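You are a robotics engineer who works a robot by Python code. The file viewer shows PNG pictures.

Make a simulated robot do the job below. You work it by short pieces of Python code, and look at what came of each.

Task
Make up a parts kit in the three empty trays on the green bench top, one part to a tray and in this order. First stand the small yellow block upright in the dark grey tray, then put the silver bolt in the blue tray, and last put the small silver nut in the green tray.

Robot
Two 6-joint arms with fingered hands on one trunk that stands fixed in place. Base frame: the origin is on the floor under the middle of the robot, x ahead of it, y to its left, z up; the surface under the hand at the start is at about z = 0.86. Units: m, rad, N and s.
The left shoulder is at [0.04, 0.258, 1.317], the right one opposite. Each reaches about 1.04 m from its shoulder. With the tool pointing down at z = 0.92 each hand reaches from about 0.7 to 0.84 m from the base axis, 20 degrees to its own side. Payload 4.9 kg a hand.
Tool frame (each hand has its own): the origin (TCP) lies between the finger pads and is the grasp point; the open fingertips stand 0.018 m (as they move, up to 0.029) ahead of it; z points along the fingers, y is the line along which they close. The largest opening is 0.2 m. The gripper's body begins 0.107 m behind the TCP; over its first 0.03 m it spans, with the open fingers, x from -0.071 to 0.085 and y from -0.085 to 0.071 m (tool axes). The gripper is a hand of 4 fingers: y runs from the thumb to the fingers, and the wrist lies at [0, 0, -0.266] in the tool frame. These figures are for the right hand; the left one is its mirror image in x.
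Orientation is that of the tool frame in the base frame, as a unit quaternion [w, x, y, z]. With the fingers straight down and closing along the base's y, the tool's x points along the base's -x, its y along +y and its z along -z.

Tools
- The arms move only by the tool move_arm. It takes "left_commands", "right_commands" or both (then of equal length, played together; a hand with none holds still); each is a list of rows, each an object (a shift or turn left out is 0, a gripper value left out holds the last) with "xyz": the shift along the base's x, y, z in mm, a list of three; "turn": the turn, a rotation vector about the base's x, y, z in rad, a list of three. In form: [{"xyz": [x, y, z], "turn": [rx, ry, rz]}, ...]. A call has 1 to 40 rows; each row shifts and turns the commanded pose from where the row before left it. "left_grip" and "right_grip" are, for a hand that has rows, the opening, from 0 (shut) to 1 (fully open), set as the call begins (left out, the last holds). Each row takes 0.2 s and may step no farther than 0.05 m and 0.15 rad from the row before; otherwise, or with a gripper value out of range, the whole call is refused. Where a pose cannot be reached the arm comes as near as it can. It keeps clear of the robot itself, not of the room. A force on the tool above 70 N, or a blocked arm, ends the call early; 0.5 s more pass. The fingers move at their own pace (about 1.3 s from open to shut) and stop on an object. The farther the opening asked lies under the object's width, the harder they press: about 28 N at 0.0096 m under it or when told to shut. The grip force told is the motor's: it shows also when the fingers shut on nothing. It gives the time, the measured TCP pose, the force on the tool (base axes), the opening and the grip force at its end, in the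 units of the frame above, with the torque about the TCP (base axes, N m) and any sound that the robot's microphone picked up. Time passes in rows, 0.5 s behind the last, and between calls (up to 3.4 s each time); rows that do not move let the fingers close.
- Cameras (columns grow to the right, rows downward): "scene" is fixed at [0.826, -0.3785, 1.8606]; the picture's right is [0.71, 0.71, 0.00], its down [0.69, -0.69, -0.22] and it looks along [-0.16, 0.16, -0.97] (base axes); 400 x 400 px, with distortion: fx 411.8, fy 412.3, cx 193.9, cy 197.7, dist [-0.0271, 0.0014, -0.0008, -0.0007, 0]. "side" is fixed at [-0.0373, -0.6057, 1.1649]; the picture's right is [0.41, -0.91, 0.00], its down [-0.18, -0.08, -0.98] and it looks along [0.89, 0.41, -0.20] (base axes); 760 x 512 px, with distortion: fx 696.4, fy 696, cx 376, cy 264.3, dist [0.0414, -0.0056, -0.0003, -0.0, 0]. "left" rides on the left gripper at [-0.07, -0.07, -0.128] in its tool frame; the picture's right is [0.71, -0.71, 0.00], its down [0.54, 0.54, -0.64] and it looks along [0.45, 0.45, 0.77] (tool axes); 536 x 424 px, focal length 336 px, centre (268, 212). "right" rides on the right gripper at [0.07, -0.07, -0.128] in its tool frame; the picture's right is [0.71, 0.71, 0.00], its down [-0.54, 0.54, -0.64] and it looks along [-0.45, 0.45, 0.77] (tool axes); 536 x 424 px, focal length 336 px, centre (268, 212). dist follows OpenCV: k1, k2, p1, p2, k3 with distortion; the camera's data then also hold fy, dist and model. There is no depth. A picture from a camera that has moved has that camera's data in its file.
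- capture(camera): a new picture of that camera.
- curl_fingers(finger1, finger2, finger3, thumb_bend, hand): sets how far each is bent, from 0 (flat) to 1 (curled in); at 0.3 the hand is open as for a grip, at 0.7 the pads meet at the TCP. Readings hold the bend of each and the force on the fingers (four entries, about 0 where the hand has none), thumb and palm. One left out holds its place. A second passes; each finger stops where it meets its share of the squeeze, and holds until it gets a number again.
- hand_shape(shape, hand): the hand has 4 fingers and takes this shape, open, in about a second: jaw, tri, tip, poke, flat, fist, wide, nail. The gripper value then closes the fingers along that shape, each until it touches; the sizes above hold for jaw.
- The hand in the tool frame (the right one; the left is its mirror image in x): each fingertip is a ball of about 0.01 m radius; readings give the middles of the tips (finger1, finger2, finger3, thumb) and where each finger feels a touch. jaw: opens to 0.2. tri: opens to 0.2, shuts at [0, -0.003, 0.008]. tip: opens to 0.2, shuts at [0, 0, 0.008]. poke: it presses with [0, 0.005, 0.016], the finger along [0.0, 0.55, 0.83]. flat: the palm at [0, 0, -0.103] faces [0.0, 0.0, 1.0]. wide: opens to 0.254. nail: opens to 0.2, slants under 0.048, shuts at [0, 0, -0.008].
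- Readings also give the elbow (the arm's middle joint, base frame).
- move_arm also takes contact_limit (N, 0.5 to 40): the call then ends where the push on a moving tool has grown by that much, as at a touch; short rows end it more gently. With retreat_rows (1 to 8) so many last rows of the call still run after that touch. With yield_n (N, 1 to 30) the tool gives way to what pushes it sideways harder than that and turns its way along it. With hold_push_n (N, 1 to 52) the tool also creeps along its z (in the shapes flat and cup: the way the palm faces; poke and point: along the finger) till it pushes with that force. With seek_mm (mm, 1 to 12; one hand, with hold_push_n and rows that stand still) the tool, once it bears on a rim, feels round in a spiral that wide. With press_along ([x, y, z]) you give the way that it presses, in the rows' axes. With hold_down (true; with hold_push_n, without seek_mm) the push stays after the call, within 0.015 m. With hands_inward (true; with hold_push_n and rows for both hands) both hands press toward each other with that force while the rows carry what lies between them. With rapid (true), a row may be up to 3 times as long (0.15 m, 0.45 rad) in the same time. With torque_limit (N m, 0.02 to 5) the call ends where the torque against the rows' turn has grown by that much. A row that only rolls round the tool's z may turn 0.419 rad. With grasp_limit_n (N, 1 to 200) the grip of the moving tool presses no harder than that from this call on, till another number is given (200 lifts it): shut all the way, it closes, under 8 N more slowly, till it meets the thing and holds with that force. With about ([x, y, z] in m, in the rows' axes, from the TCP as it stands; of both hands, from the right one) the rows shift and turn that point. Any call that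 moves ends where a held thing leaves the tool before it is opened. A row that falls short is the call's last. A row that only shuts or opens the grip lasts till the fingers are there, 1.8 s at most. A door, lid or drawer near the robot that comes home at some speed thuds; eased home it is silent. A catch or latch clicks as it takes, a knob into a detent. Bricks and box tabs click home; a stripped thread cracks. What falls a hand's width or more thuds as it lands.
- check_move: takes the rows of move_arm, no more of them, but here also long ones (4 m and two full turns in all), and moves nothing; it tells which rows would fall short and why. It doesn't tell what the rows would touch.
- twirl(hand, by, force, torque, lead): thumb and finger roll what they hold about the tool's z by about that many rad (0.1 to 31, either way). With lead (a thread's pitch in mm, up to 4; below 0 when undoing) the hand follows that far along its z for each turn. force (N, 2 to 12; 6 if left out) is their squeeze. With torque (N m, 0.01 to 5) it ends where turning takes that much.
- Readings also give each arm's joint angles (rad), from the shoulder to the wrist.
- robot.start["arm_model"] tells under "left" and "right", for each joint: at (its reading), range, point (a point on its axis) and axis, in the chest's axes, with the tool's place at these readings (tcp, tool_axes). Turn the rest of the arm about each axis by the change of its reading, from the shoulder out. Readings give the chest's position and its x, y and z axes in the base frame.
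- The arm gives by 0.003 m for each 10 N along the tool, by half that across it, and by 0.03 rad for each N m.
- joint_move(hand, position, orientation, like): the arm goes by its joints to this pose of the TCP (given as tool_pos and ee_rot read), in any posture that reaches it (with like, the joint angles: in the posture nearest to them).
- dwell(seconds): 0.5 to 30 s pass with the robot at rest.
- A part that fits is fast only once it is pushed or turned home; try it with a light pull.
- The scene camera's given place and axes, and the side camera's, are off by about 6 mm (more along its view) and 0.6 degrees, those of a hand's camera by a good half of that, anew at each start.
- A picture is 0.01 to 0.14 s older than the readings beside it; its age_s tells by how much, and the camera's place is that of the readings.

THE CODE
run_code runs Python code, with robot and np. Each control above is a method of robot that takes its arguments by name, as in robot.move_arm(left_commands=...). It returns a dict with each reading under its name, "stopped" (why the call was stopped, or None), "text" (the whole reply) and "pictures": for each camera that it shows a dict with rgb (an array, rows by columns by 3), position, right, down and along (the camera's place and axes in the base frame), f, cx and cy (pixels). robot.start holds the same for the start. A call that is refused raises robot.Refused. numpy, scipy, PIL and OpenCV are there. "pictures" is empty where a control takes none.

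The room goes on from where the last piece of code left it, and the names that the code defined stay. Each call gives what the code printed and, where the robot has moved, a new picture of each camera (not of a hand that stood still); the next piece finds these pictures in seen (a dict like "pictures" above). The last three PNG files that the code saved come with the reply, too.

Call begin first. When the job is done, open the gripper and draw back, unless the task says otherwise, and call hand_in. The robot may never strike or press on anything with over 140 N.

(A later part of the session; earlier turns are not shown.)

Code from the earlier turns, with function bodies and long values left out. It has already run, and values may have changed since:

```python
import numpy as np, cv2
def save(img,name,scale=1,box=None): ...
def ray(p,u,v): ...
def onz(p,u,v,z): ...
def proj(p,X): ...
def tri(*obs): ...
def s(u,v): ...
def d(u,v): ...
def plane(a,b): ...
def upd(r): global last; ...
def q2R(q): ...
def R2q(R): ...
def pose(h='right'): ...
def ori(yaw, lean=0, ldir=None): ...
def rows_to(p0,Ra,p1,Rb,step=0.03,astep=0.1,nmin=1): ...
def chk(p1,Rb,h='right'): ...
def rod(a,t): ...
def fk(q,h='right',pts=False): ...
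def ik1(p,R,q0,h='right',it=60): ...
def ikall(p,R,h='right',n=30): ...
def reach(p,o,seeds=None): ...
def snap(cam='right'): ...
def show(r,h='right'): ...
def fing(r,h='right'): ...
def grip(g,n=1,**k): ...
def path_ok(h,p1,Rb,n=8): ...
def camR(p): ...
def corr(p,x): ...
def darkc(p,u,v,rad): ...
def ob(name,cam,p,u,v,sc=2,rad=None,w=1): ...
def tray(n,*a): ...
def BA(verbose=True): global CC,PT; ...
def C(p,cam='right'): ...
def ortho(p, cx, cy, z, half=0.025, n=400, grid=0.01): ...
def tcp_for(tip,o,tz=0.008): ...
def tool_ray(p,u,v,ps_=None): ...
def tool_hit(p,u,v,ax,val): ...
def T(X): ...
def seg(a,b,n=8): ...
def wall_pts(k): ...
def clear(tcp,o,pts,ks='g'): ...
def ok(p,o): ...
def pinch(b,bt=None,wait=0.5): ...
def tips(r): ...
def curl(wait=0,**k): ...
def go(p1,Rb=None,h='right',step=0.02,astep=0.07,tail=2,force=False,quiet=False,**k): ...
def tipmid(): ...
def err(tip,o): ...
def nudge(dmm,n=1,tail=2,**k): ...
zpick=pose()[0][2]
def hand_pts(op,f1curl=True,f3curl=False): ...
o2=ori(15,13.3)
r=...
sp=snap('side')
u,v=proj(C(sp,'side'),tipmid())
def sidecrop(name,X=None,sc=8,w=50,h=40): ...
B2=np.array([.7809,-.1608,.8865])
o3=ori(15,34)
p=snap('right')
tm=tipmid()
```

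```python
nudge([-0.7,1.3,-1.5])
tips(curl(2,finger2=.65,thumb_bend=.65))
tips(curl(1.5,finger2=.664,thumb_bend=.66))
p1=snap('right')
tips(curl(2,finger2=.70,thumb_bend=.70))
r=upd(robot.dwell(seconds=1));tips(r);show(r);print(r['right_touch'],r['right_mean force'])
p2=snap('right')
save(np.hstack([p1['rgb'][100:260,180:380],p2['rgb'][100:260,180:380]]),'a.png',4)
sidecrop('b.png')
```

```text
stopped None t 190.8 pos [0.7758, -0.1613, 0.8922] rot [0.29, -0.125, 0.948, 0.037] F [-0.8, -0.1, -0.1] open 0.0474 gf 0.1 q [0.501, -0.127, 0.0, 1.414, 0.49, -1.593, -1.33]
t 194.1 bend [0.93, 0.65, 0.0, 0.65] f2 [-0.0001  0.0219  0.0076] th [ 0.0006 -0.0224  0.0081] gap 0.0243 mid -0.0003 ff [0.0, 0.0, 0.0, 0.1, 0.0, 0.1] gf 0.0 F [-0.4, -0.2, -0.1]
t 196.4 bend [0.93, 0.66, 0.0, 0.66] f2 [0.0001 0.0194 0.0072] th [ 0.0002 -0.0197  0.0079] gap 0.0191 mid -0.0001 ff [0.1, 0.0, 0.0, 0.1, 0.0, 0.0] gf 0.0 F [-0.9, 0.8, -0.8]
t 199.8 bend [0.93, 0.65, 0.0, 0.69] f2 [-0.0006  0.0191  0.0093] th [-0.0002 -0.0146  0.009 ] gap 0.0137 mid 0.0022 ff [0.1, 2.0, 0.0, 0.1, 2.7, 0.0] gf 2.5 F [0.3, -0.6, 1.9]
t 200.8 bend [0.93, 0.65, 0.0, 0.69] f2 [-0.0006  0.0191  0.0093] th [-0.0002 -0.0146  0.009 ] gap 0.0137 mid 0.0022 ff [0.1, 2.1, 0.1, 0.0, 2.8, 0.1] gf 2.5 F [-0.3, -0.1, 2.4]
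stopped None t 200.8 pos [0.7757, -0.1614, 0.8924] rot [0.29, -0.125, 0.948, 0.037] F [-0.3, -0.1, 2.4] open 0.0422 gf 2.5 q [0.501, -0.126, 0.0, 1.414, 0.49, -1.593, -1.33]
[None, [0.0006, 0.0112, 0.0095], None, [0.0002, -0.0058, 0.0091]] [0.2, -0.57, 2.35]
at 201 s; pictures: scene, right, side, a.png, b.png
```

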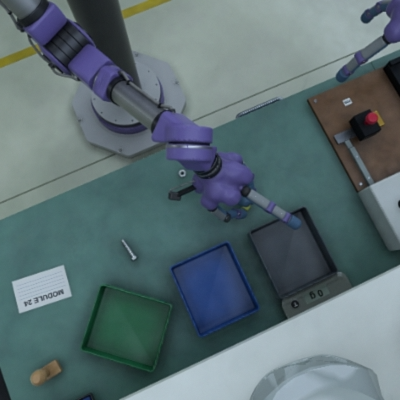

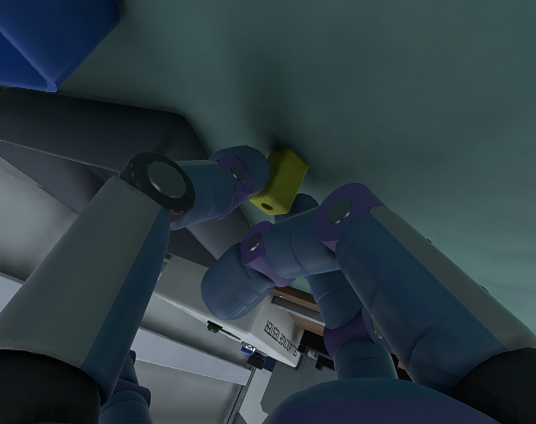

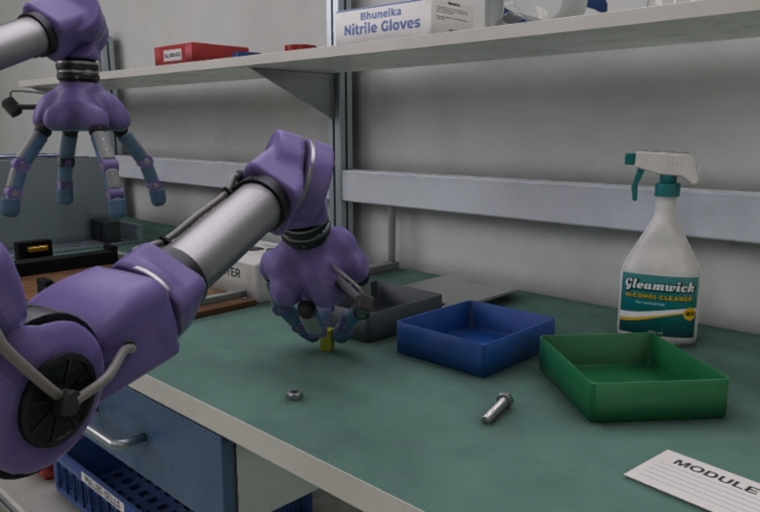

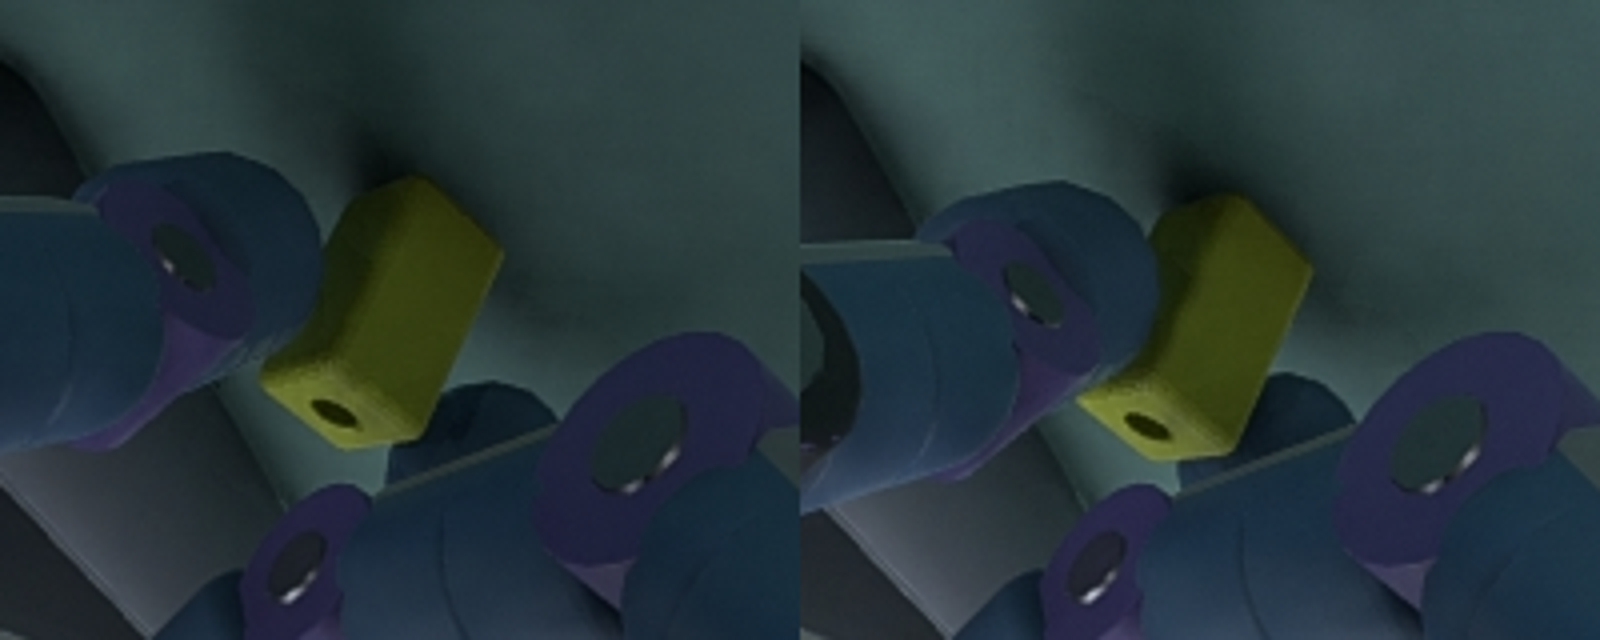

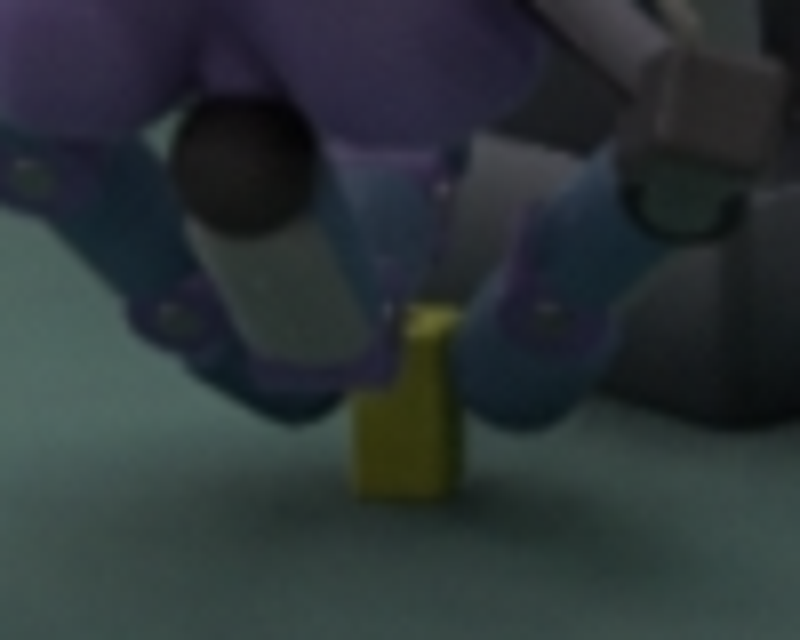

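```python
zpick=pose()[0][2]
r=nudge([0,0,15],n=3);tips(r)
r=nudge([0,0,50],n=5);tips(r)
G=np.array([.929,-.156,.95])
r=go(tcp_for(G,o3),o3,step=.012);tips(r);err(G,o3)
p=snap('right')
save(np.hstack([p2['rgb'][100:260,180:380],p['rgb'][100:260,180:380]]),'a.png',4)
sidecrop('b.png',sc=5,w=90,h=70)
print(ok(tcp_for([G[0],G[1],.886],o3),o3))
save(snap('left')['rgb'],'c.png',4,(150,230,380,424))
```

```text
stopped None t 201.9 pos [0.7756, -0.1614, 0.9062] rot [0.29, -0.124, 0.948, 0.036] F [0.7, 0.4, -0.1] open 0.0424 gf 1.7 q [0.511, -0.127, 0.0, 1.435, 0.506, -1.637, -1.311]
t 201.9 bend [0.93, 0.65, 0.0, 0.69] f2 [0.0002 0.019  0.0097] th [-0.0002 -0.0146  0.009 ] gap 0.0136 mid 0.0022 ff [0.1, 2.1, 0.0, 0.0, 1.9, 0.0] gf 1.7 F [0.7, 0.4, -0.1]
stopped None t 203.4 pos [0.7761, -0.161, 0.9561] rot [0.29, -0.124, 0.948, 0.036] F [-0.8, -0.4, -0.5] open 0.0424 gf 2.0 q [0.562, -0.134, 0.0, 1.491, 0.56, -1.775, -1.241]
t 203.4 bend [0.93, 0.65, 0.0, 0.69] f2 [0.0002 0.019  0.0097] th [-0.0002 -0.0146  0.009 ] gap 0.0136 mid 0.0022 ff [0.1, 2.1, 0.0, 0.0, 2.0, 0.1] gf 2.0 F [-0.8, -0.4, -0.5]
stopped None t 206.5 pos [0.9249, -0.158, 0.9573] rot [0.29, -0.124, 0.948, 0.04] F [-0.3, 0.3, 0.2] open 0.0423 gf 2.4 q [1.066, -0.086, 0.0, 0.609, 0.443, -1.288, -1.426]
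t 206.5 bend [0.93, 0.65, 0.0, 0.69] f2 [0.0002 0.019  0.0097] th [-0.0002 -0.0146  0.009 ] gap 0.0136 mid 0.0022 ff [0.0, 1.9, 0.1, 0.1, 2.1, 0.1] gf 2.4 F [-0.3, 0.3, 0.2]
tipmid [ 0.9292 -0.1568  0.9507] err mm [ 0.2 -0.8  0.7] ang deg [ 0.23  0.01 -0.03]
OK
at 207 s; pictures: scene, right, side, a.png, b.png, c.png
```

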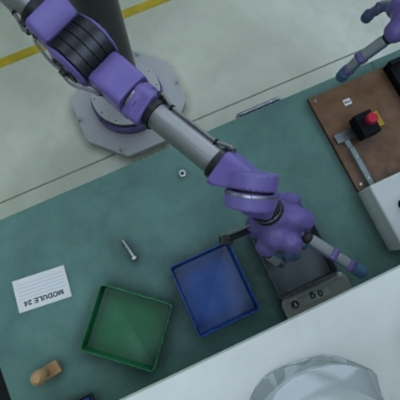

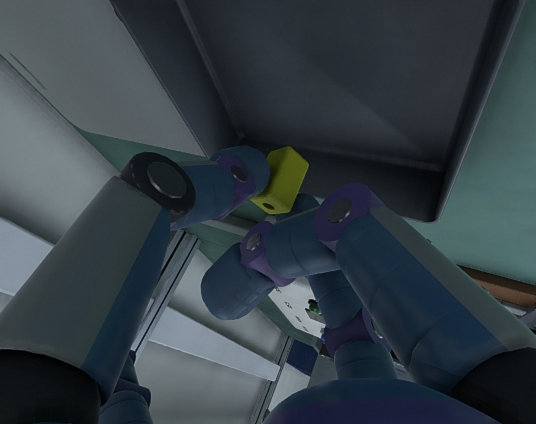

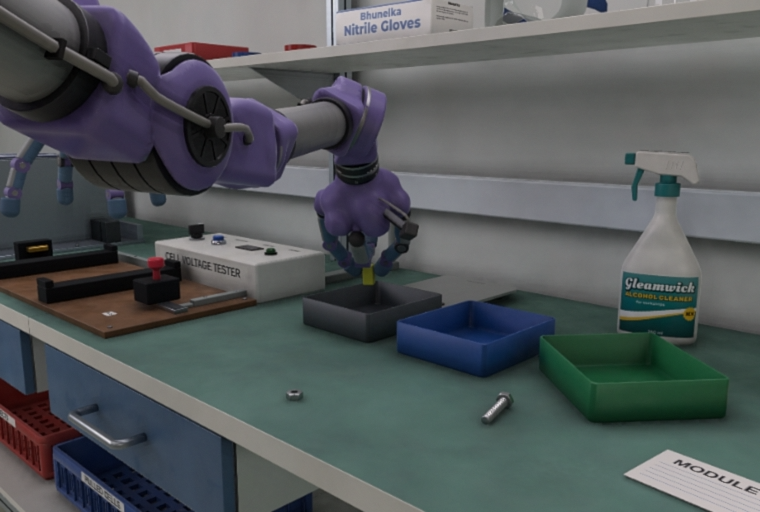

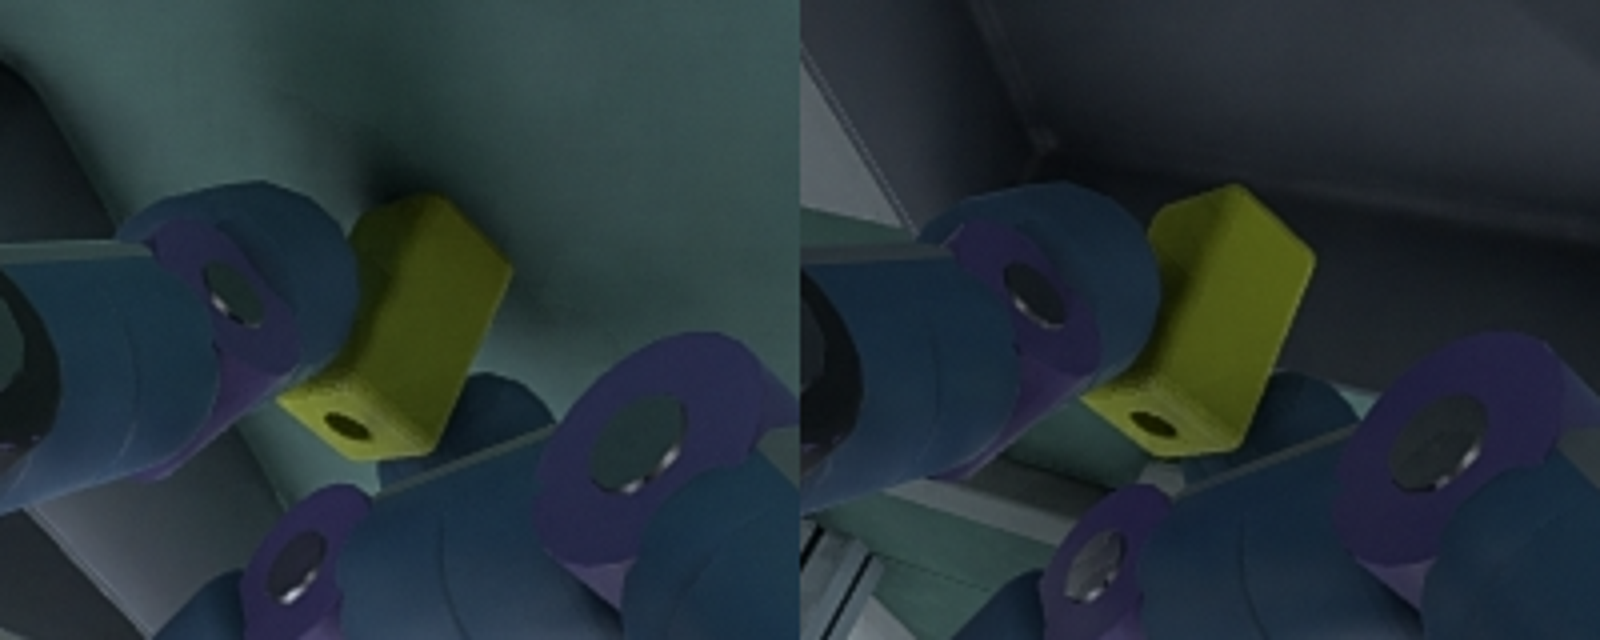

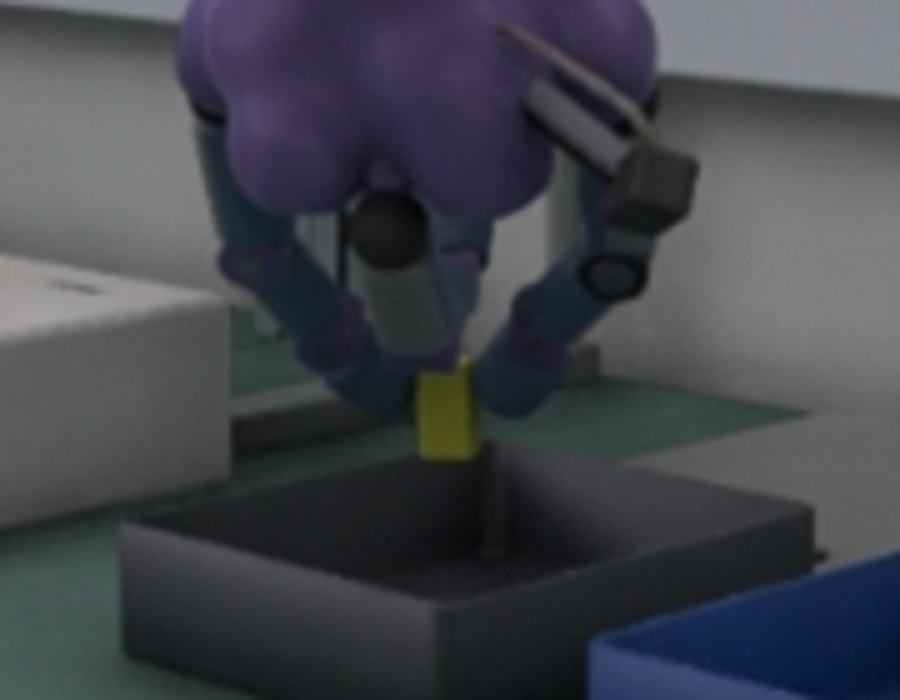

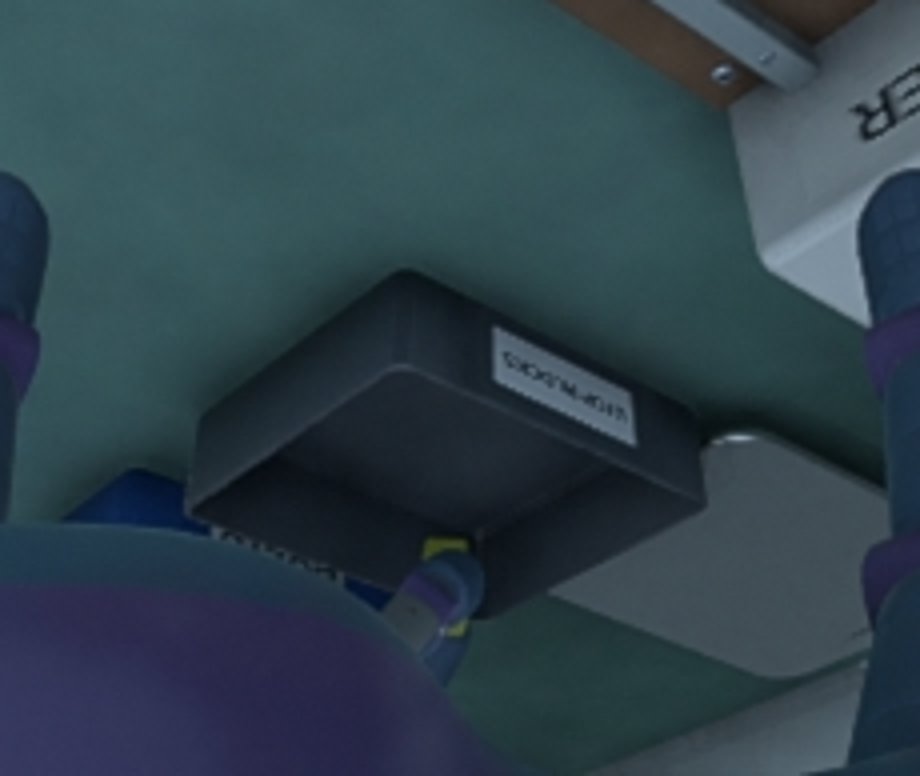

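```python
tc=tcp_for(G,o3)
r=go([tc[0],tc[1],.925],o3,step=.005,contact_limit=3);tips(r)
r=go([tc[0],tc[1],zpick+.011],o3,step=.003,contact_limit=2.5);tips(r);print(r['right_mean force'],r['right_touch'])
sidecrop('b.png',sc=5,w=90,h=70)
save(snap('left')['rgb'],'c.png',4,(150,230,380,424))
```

```text
stopped None t 208.8 pos [0.9239, -0.1559, 0.9233] rot [0.291, -0.124, 0.948, 0.041] F [-0.2, 0.7, -0.3] open 0.0423 gf 2.1 q [1.075, -0.084, 0.0, 0.515, 0.412, -1.182, -1.47]
t 208.8 bend [0.93, 0.65, 0.0, 0.69] f2 [0.0002 0.019  0.0097] th [-0.0002 -0.0146  0.009 ] gap 0.0136 mid 0.0022 ff [0.0, 2.0, 0.0, 0.0, 1.9, 0.0] gf 2.1 F [-0.2, 0.7, -0.3]
stopped None t 210.8 pos [0.9237, -0.1575, 0.9056] rot [0.291, -0.124, 0.948, 0.037] F [-0.5, 0.2, -0.2] open 0.0423 gf 2.1 q [1.098, -0.084, 0.0, 0.424, 0.387, -1.101, -1.503]
t 210.8 bend [0.93, 0.65, 0.0, 0.69] f2 [0.0002 0.019  0.0097] th [-0.0002 -0.0146  0.009 ] gap 0.0136 mid 0.0022 ff [0.0, 2.1, 0.0, 0.0, 2.0, 0.0] gf 2.1 F [-0.5, 0.2, -0.2]
[-0.03, 0.02, -0.51] [None, [0.0002, 0.0109, 0.0099], None, [0.0004, -0.0058, 0.0104]]
at 211 s; pictures: scene, right, side, b.png, c.png
```

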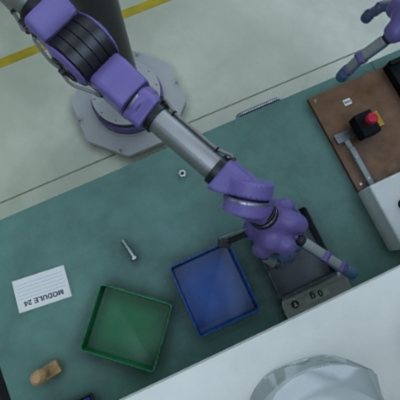

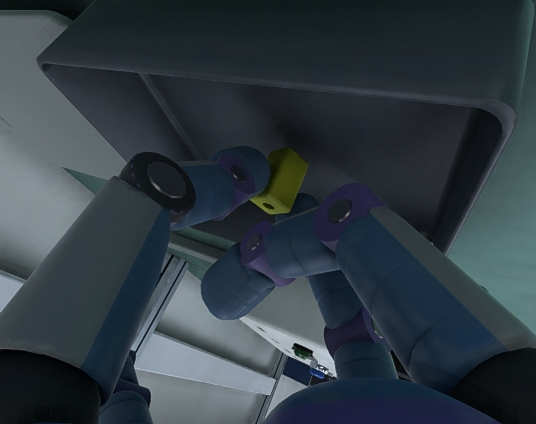

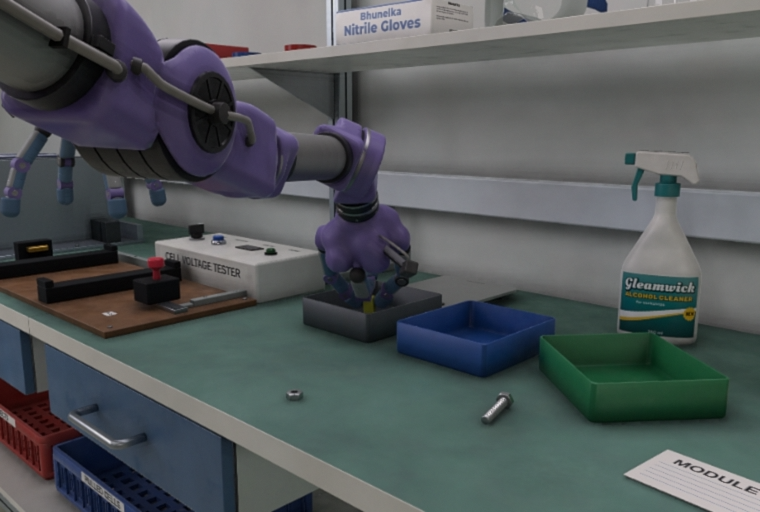

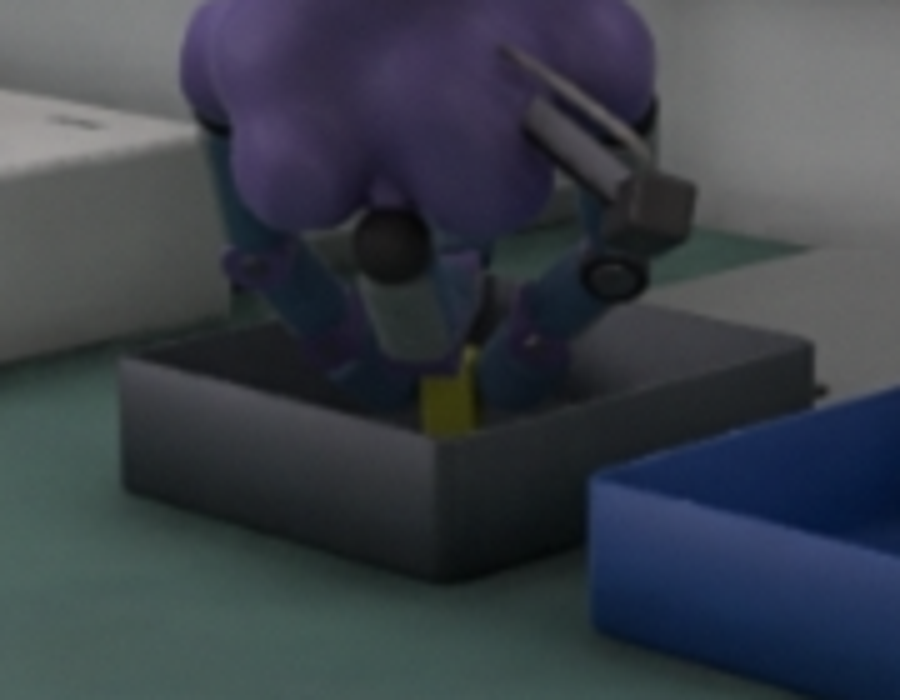

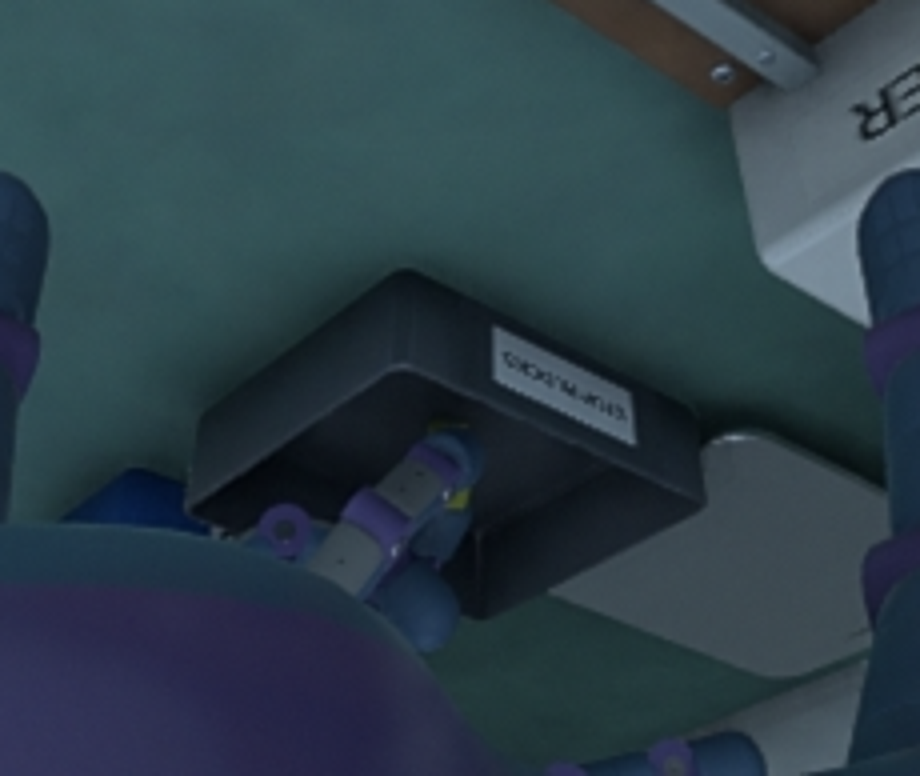

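```python
r=nudge([0,0,-4],n=2,tail=3,contact_limit=2.5);print(r['right_mean force'])
for i in range(12):
    r=nudge([0,0,-1],tail=4)
    print(r['right_mean force'],r['right_finger forces'])
    if r['right_mean force'][2]>0.7 or r['right_finger forces'][0]>.5:break
tips(r);print(r['right_touch'])
p=snap('right')
save(np.hstack([p2['rgb'][100:260,180:380],p['rgb'][100:260,180:380]]),'a.png',4)
sidecrop('b.png',sc=5,w=90,h=70)
```

```text
stopped None t 212.0 pos [0.9246, -0.1567, 0.9027] rot [0.291, -0.124, 0.948, 0.037] F [-0.5, -0.1, -0.2] open 0.0423 gf 2.7 q [1.103, -0.084, 0.0, 0.405, 0.382, -1.084, -1.51]
[-0.14, 0.06, -0.3]
stopped None t 213.1 pos [0.9239, -0.1577, 0.9009] rot [0.291, -0.124, 0.948, 0.037] F [-0.4, 0.1, 0.2] open 0.0423 gf 2.6 q [1.105, -0.084, 0.0, 0.4, 0.382, -1.079, -1.511]
[0.14, -0.03, -0.01] [0.0, 2.1, 0.1, 0.1, 2.0, 0.0]
stopped None t 214.2 pos [0.9247, -0.158, 0.8991] rot [0.291, -0.124, 0.948, 0.037] F [0.4, 0.1, 0.5] open 0.0423 gf 2.5 q [1.107, -0.082, 0.0, 0.394, 0.38, -1.075, -1.513]
[-0.04, 0.1, 0.07] [0.1, 2.1, 0.0, 0.0, 2.1, 0.0]
stopped None t 215.3 pos [0.923, -0.157, 0.898] rot [0.291, -0.124, 0.948, 0.037] F [0.4, 0.2, -0.2] open 0.0423 gf 1.6 q [1.108, -0.082, 0.0, 0.387, 0.38, -1.07, -1.517]
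[0.09, -0.21, -0.36] [0.1, 2.1, 0.1, 0.1, 1.9, 0.0]
stopped None t 216.4 pos [0.9242, -0.158, 0.8978] rot [0.291, -0.124, 0.948, 0.037] F [0.5, 0.1, -1.1] open 0.0423 gf 2.0 q [1.11, -0.082, 0.0, 0.38, 0.379, -1.065, -1.518]
[0.09, -0.01, -0.04] [0.0, 2.0, 0.0, 0.0, 1.9, 0.0]
stopped None t 217.5 pos [0.9253, -0.1583, 0.8968] rot [0.291, -0.124, 0.948, 0.037] F [0.0, 0.3, 1.0] open 0.0423 gf 2.2 q [1.112, -0.082, 0.0, 0.375, 0.379, -1.059, -1.52]
[-0.04, 0.02, 0.38] [0.0, 2.2, 0.0, 0.0, 2.1, 0.0]
stopped None t 218.6 pos [0.9246, -0.1576, 0.8969] rot [0.291, -0.124, 0.948, 0.037] F [-0.3, 0.2, 2.3] open 0.0423 gf 2.5 q [1.117, -0.082, 0.0, 0.365, 0.377, -1.052, -1.524]
[0.05, -0.37, 1.8] [0.0, 2.1, 0.0, 0.1, 2.5, 0.0]
t 218.6 bend [0.93, 0.65, 0.0, 0.69] f2 [-0.0011  0.02    0.0092] th [-0.0002 -0.0146  0.009 ] gap 0.0146 mid 0.0027 ff [0.0, 2.1, 0.0, 0.1, 2.5, 0.0] gf 2.5 F [-0.3, 0.2, 2.3]
[None, [0.0001, 0.011, 0.0101], None, [-0.0003, -0.0062, 0.0092]]
at 219 s; pictures: scene, right, side, a.png, b.png
```

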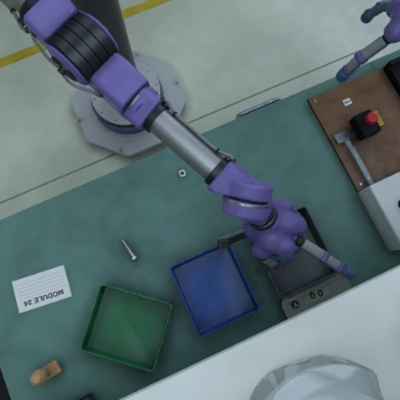

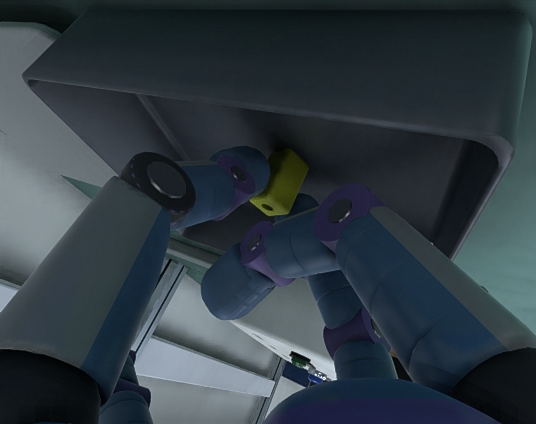

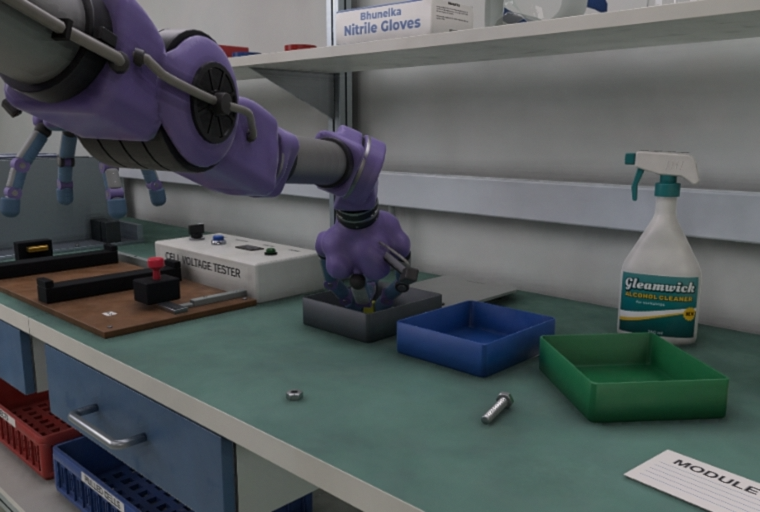

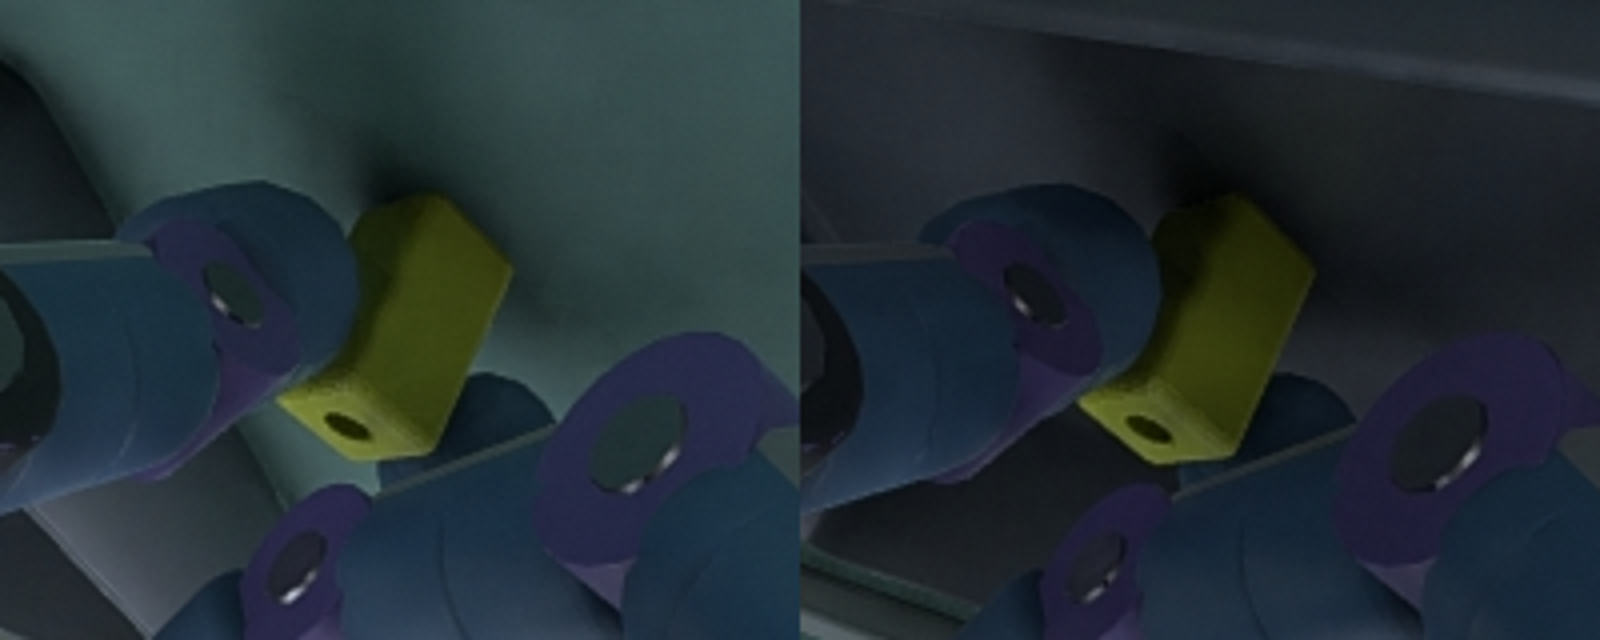

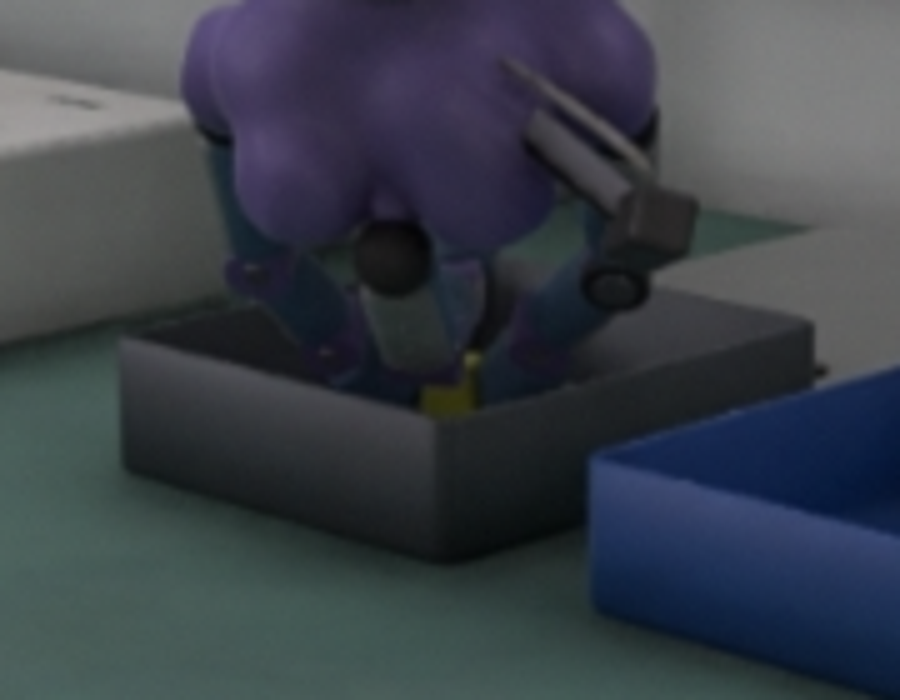

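```python
r=curl(1.5,finger2=.635,thumb_bend=.645);tips(r)
p1=snap('right')
assert max(r['right_finger forces'])<.4
r=nudge([0,0,24],n=8);tips(r)
r=nudge([0,0,40],n=5);tips(r)
p=snap('right')
save(np.hstack([p1['rgb'][60:260,180:380],p['rgb'][0:200,200:400]]),'a.png',4)
sidecrop('b.png',X=[.93,-.157,.9],sc=5,w=90,h=70)
```

```text
t 221.4 bend [0.93, 0.63, 0.0, 0.64] f2 [-0.0004  0.0275  0.0081] th [ 0.0001 -0.0257  0.008 ] gap 0.0332 mid 0.0009 ff [0.1, 0.0, 0.0, 0.0, 0.0, 0.0] gf 0.1 F [0.1, 0.0, 0.9]
stopped None t 223.4 pos [0.9244, -0.1587, 0.9181] rot [0.291, -0.124, 0.948, 0.037] F [-0.3, 0.0, 0.2] open 0.0451 gf 0.1 q [1.086, -0.084, 0.0, 0.483, 0.4, -1.157, -1.48]
t 223.4 bend [0.93, 0.63, 0.0, 0.64] f2 [-0.0004  0.0275  0.0081] th [ 0.0001 -0.0257  0.008 ] gap 0.0332 mid 0.0009 ff [0.0, 0.0, 0.0, 0.0, 0.1, 0.0] gf 0.1 F [-0.3, 0.0, 0.2]
stopped None t 225.0 pos [0.9243, -0.1589, 0.9585] rot [0.291, -0.125, 0.948, 0.038] F [-0.6, 0.6, 0.0] open 0.0451 gf 0.1 q [1.077, -0.086, 0.0, 0.599, 0.436, -1.288, -1.426]
t 225.0 bend [0.93, 0.63, 0.0, 0.64] f2 [-0.0004  0.0275  0.0081] th [ 0.0001 -0.0257  0.008 ] gap 0.0332 mid 0.0009 ff [0.0, 0.0, 0.0, 0.2, 0.0, 0.1] gf 0.1 F [-0.6, 0.6, 0.0]
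at 225 s; pictures: scene, right, side, a.png, b.png
```

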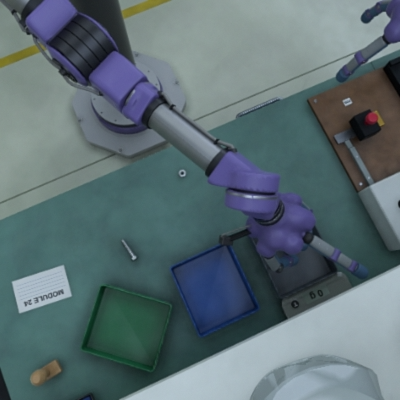

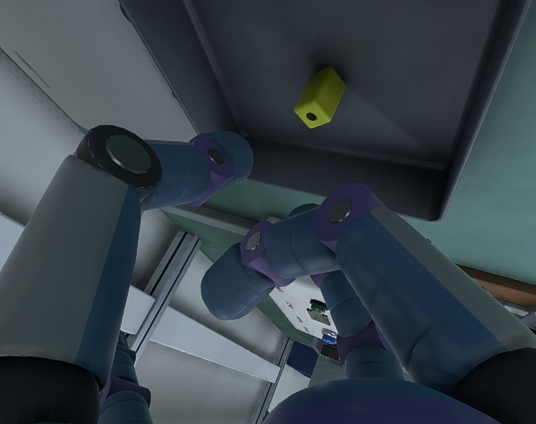

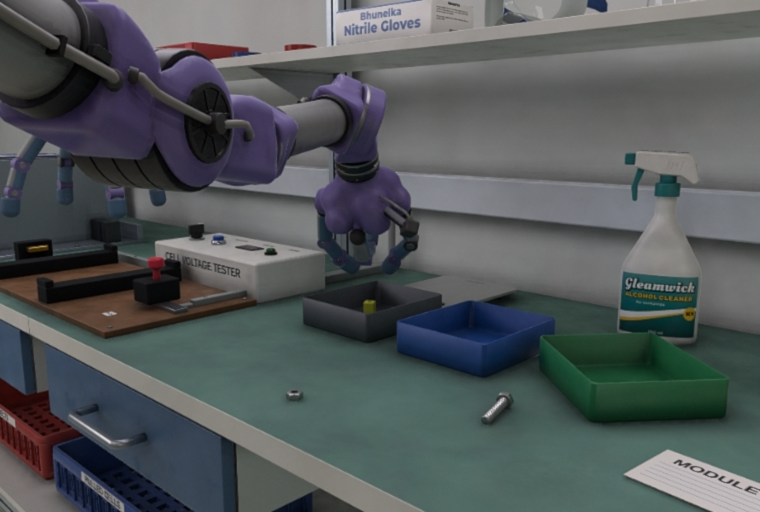

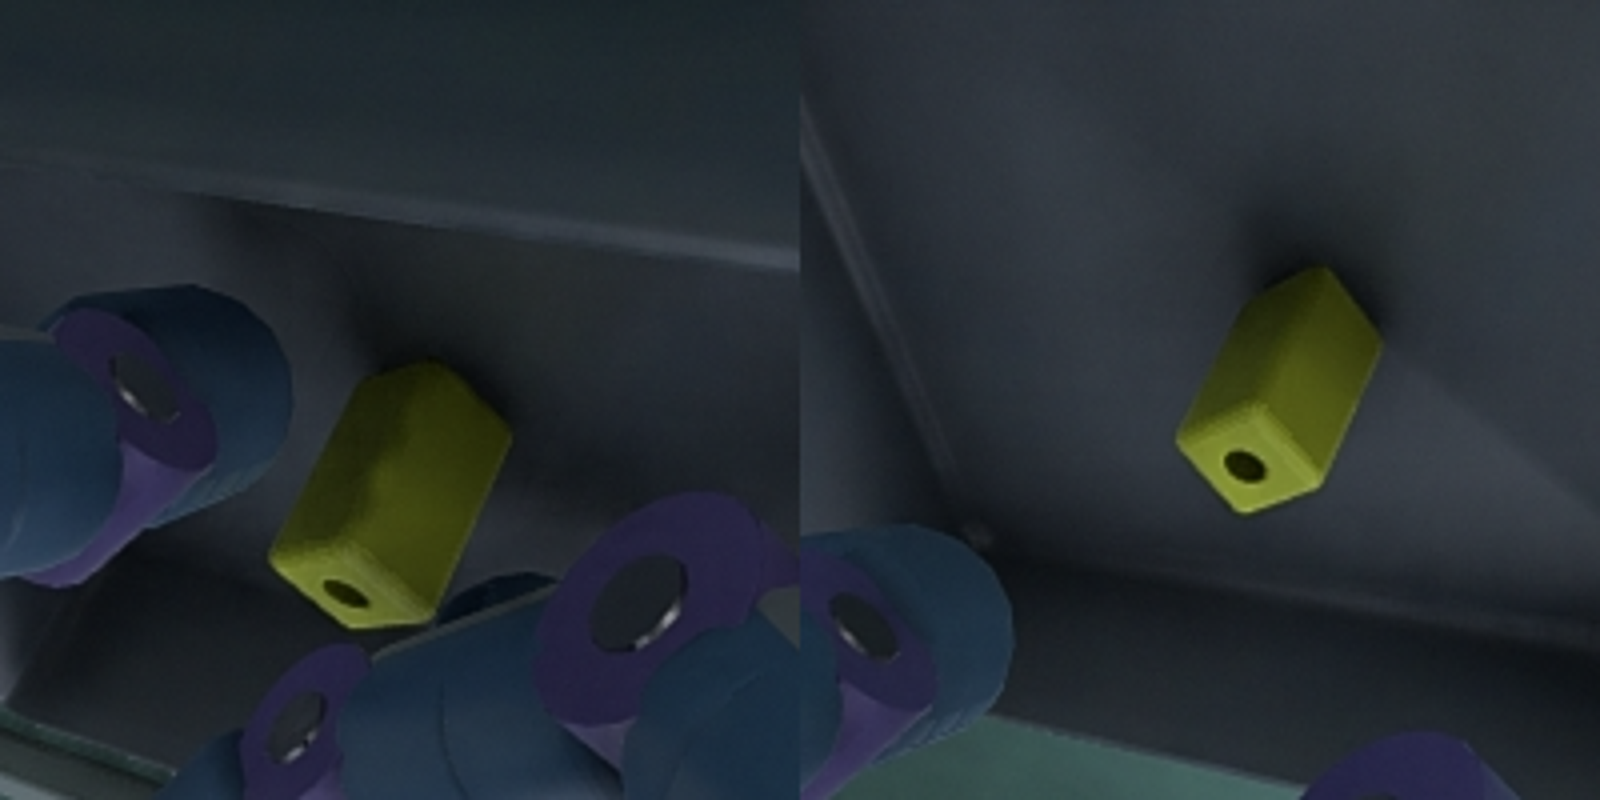

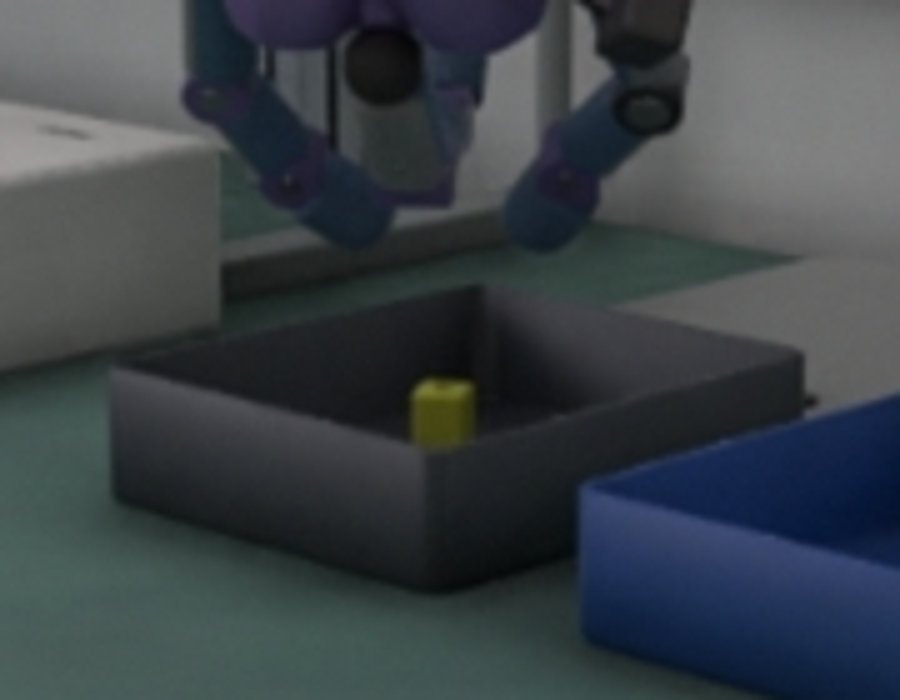

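```python
bc=(PT['b1']+PT['b2']+PT['b3']+PT['b4'])/4;nc=(PT['n1']+PT['n2']+PT['n3']+PT['n4'])/4;print(bc,nc)
hp=hand_pts(.028)
for k,c in(('b',bc),('n',nc)):
  for L in(12,15,18,21):
    best=[]
    for x in c[0]+np.arange(-.02,.011,.005):
        for y in c[1]+np.arange(-.01,.011,.005):
            for az in(-50,-40,-30,-20,-10,0,10,20):
                o=ori(az,L);tc=tcp_for([x,y,.877],o)
                wr=tc+o.apply([0,0,-.266])
                if np.linalg.norm(wr-[.04,-.258,1.317])>.77:continue
                best.append((clear(tc,o,hp,'gbn'),x,y,az))
    best.sort(reverse=True);kk=0
    for c_,x,y,az in best[:60]:
        o=ori(az,L);q=reach(tcp_for([x,y,.877],o),o,[[1.03,0.15,0,0.52,0.5,-1.5,-1.09]])
        if q is not None and q[3]>.3:
            print(k,L,np.round([c_,x,y,az],4),q.round(2));kk+=1
            if kk>1:break
r=go(tcp_for([.82,-.25,.98],ori(5,28)),ori(5,28),step=.025)
r=go(tcp_for([.665,-.43,.95],ori(-8,20)),ori(-8,20),step=.025)
pb=[snap('right')]
save(ortho(C(pb[0]),.657,-.43,.870,.04,800),'a.png')
```

```text
[ 0.8634 -0.347   0.9057] [ 0.7882 -0.5456  0.9052]
b 12 [  0.0046   0.8434  -0.337  -10.    ] [ 1.15  0.09  0.    0.37  0.48 -1.57 -1.02]
b 15 [ 0.0116  0.8534 -0.337  10.    ] [ 1.14  0.12  0.    0.38  0.57 -1.51 -1.43]
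b 15 [ 0.0096  0.8484 -0.342  20.    ] [ 1.14  0.14  0.    0.37  0.63 -1.53 -1.63]
b 18 [ 0.0139  0.8584 -0.337  20.    ] [ 1.12  0.14  0.    0.41  0.65 -1.49 -1.64]
b 18 [ 0.0113  0.8584 -0.337  10.    ] [ 1.06  0.13  0.    0.51  0.6  -1.52 -1.42]
b 21 [ 0.0144  0.8684 -0.337  20.    ] [ 1.1   0.15  0.    0.43  0.66 -1.44 -1.68]
b 21 [ 0.0132  0.8634 -0.337  20.    ] [ 1.06  0.15  0.    0.51  0.68 -1.49 -1.65]
n 12 [  0.0194   0.7932  -0.5456 -30.    ] [ 1.12  0.35  0.    0.38  0.57 -1.58 -0.9 ]
n 12 [  0.0188   0.7932  -0.5456 -20.    ] [ 1.11  0.36  0.    0.4   0.62 -1.58 -1.09]
n 15 [  0.0223   0.7982  -0.5506 -20.    ] [ 1.04  0.37  0.    0.52  0.65 -1.58 -1.08]
n 15 [  0.0193   0.7982  -0.5456 -30.    ] [ 1.04  0.35  0.    0.53  0.59 -1.59 -0.87]
n 18 [  0.02     0.7982  -0.5506 -20.    ] [ 0.94  0.38  0.    0.67  0.68 -1.59 -1.05]
n 18 [  0.0185   0.7982  -0.5556 -20.    ] [ 0.95  0.39  0.    0.65  0.67 -1.58 -1.06]
n 21 [  0.0178   0.7982  -0.5506 -20.    ] [ 0.87  0.39  0.    0.78  0.69 -1.57 -1.03]
n 21 [  0.0165   0.7982  -0.5556 -20.    ] [ 0.88  0.4   0.    0.77  0.69 -1.56 -1.04]
stopped None t 226.6 pos [0.8161, -0.2485, 0.987] rot [0.243, -0.042, 0.969, 0.01] F [-0.2, -0.5, -1.0] open 0.0451 gf 0.0 q [0.764, 0.002, 0.0, 1.278, 0.642, -1.883, -1.047]
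stopped None t 229.1 pos [0.6618, -0.4298, 0.9597] rot [0.172, 0.068, 0.983, -0.011] F [-0.3, 0.1, -0.3] open 0.0451 gf 0.0 q [0.454, 0.45, 0.0, 1.669, 1.197, -2.211, -0.62]
at 229 s; pictures: scene, right, side, a.png
```

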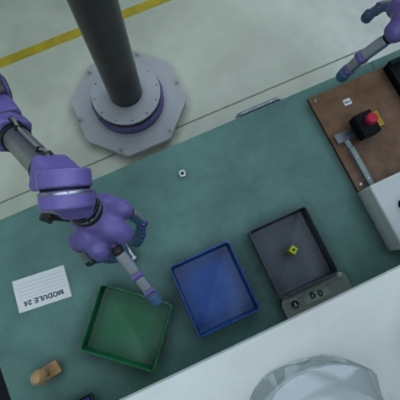

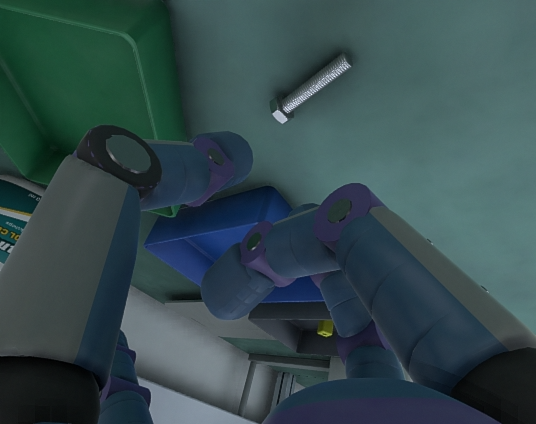

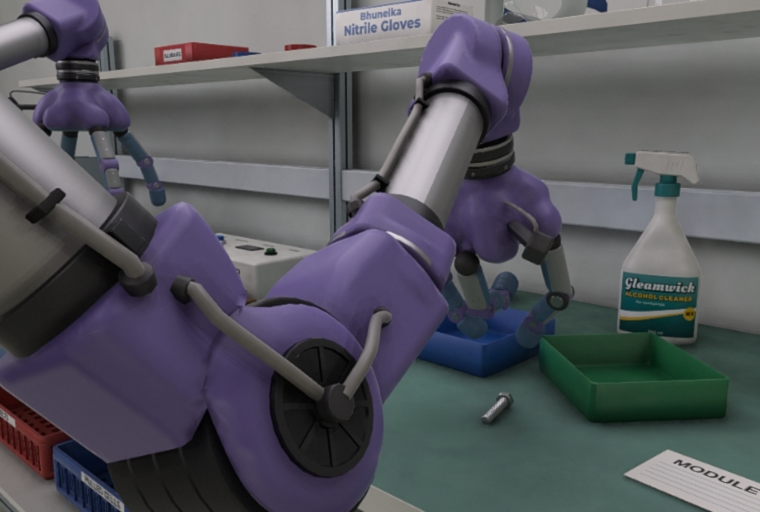

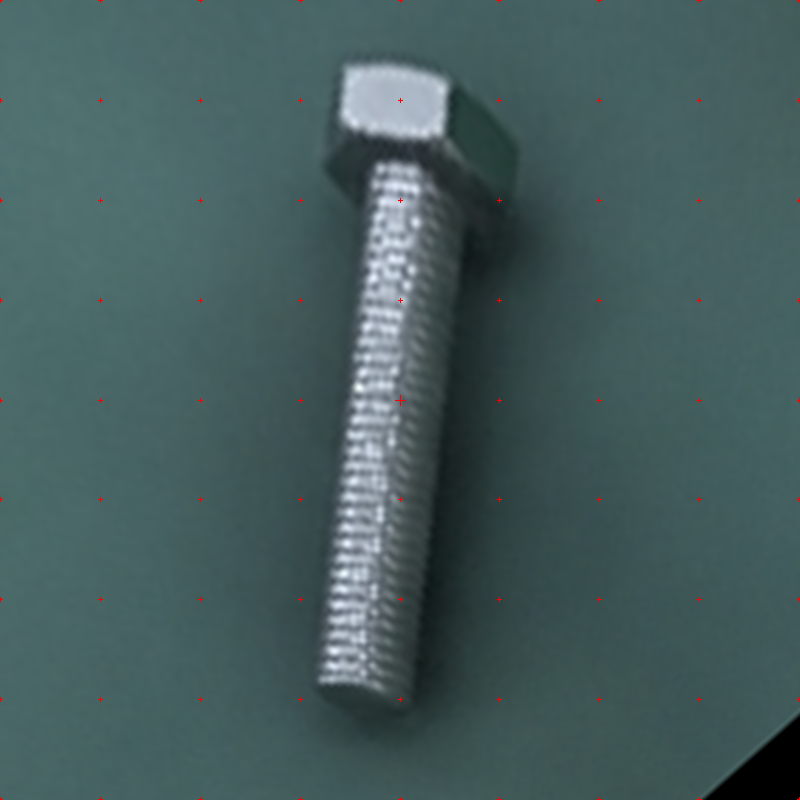

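```python
ob_=ori(-7,18);BT=np.array([.664,-.4305,.895])
tips(curl(1.5,finger2=.64,thumb_bend=.64))
r=go(tcp_for(BT,ob_),ob_,step=.012);err(BT,ob_);print(r['right_elbow'])
pb.append(snap('right'))
save(np.hstack([ortho(C(p),.664,-.4305,.870,.04,800) for p in pb]),'a.png')
sidecrop('b.png',X=[.664,-.43,.88])
```

```text
t 231.5 bend [0.93, 0.64, 0.0, 0.64] f2 [0.0003 0.0252 0.008 ] th [ 0.0001 -0.0257  0.008 ] gap 0.0309 mid -0.0003 ff [0.0, 0.1, 0.0, 0.0, 0.1, 0.0] gf 0.1 F [0.0, 0.5, 0.2]
stopped None t 233.1 pos [0.6616, -0.4301, 0.902] rot [0.157, 0.059, 0.986, -0.008] F [0.7, 0.1, -1.1] open 0.0451 gf 0.0 q [0.408, 0.421, 0.0, 1.59, 1.087, -2.072, -0.75]
tipmid [ 0.6641 -0.4304  0.8944] err mm [ 0.1  0.1 -0.6] ang deg [ 0.15 -0.1   0.18]
[0.2059, -0.4101, 1.0145]
at 233 s; pictures: scene, right, side, a.png, b.png
```

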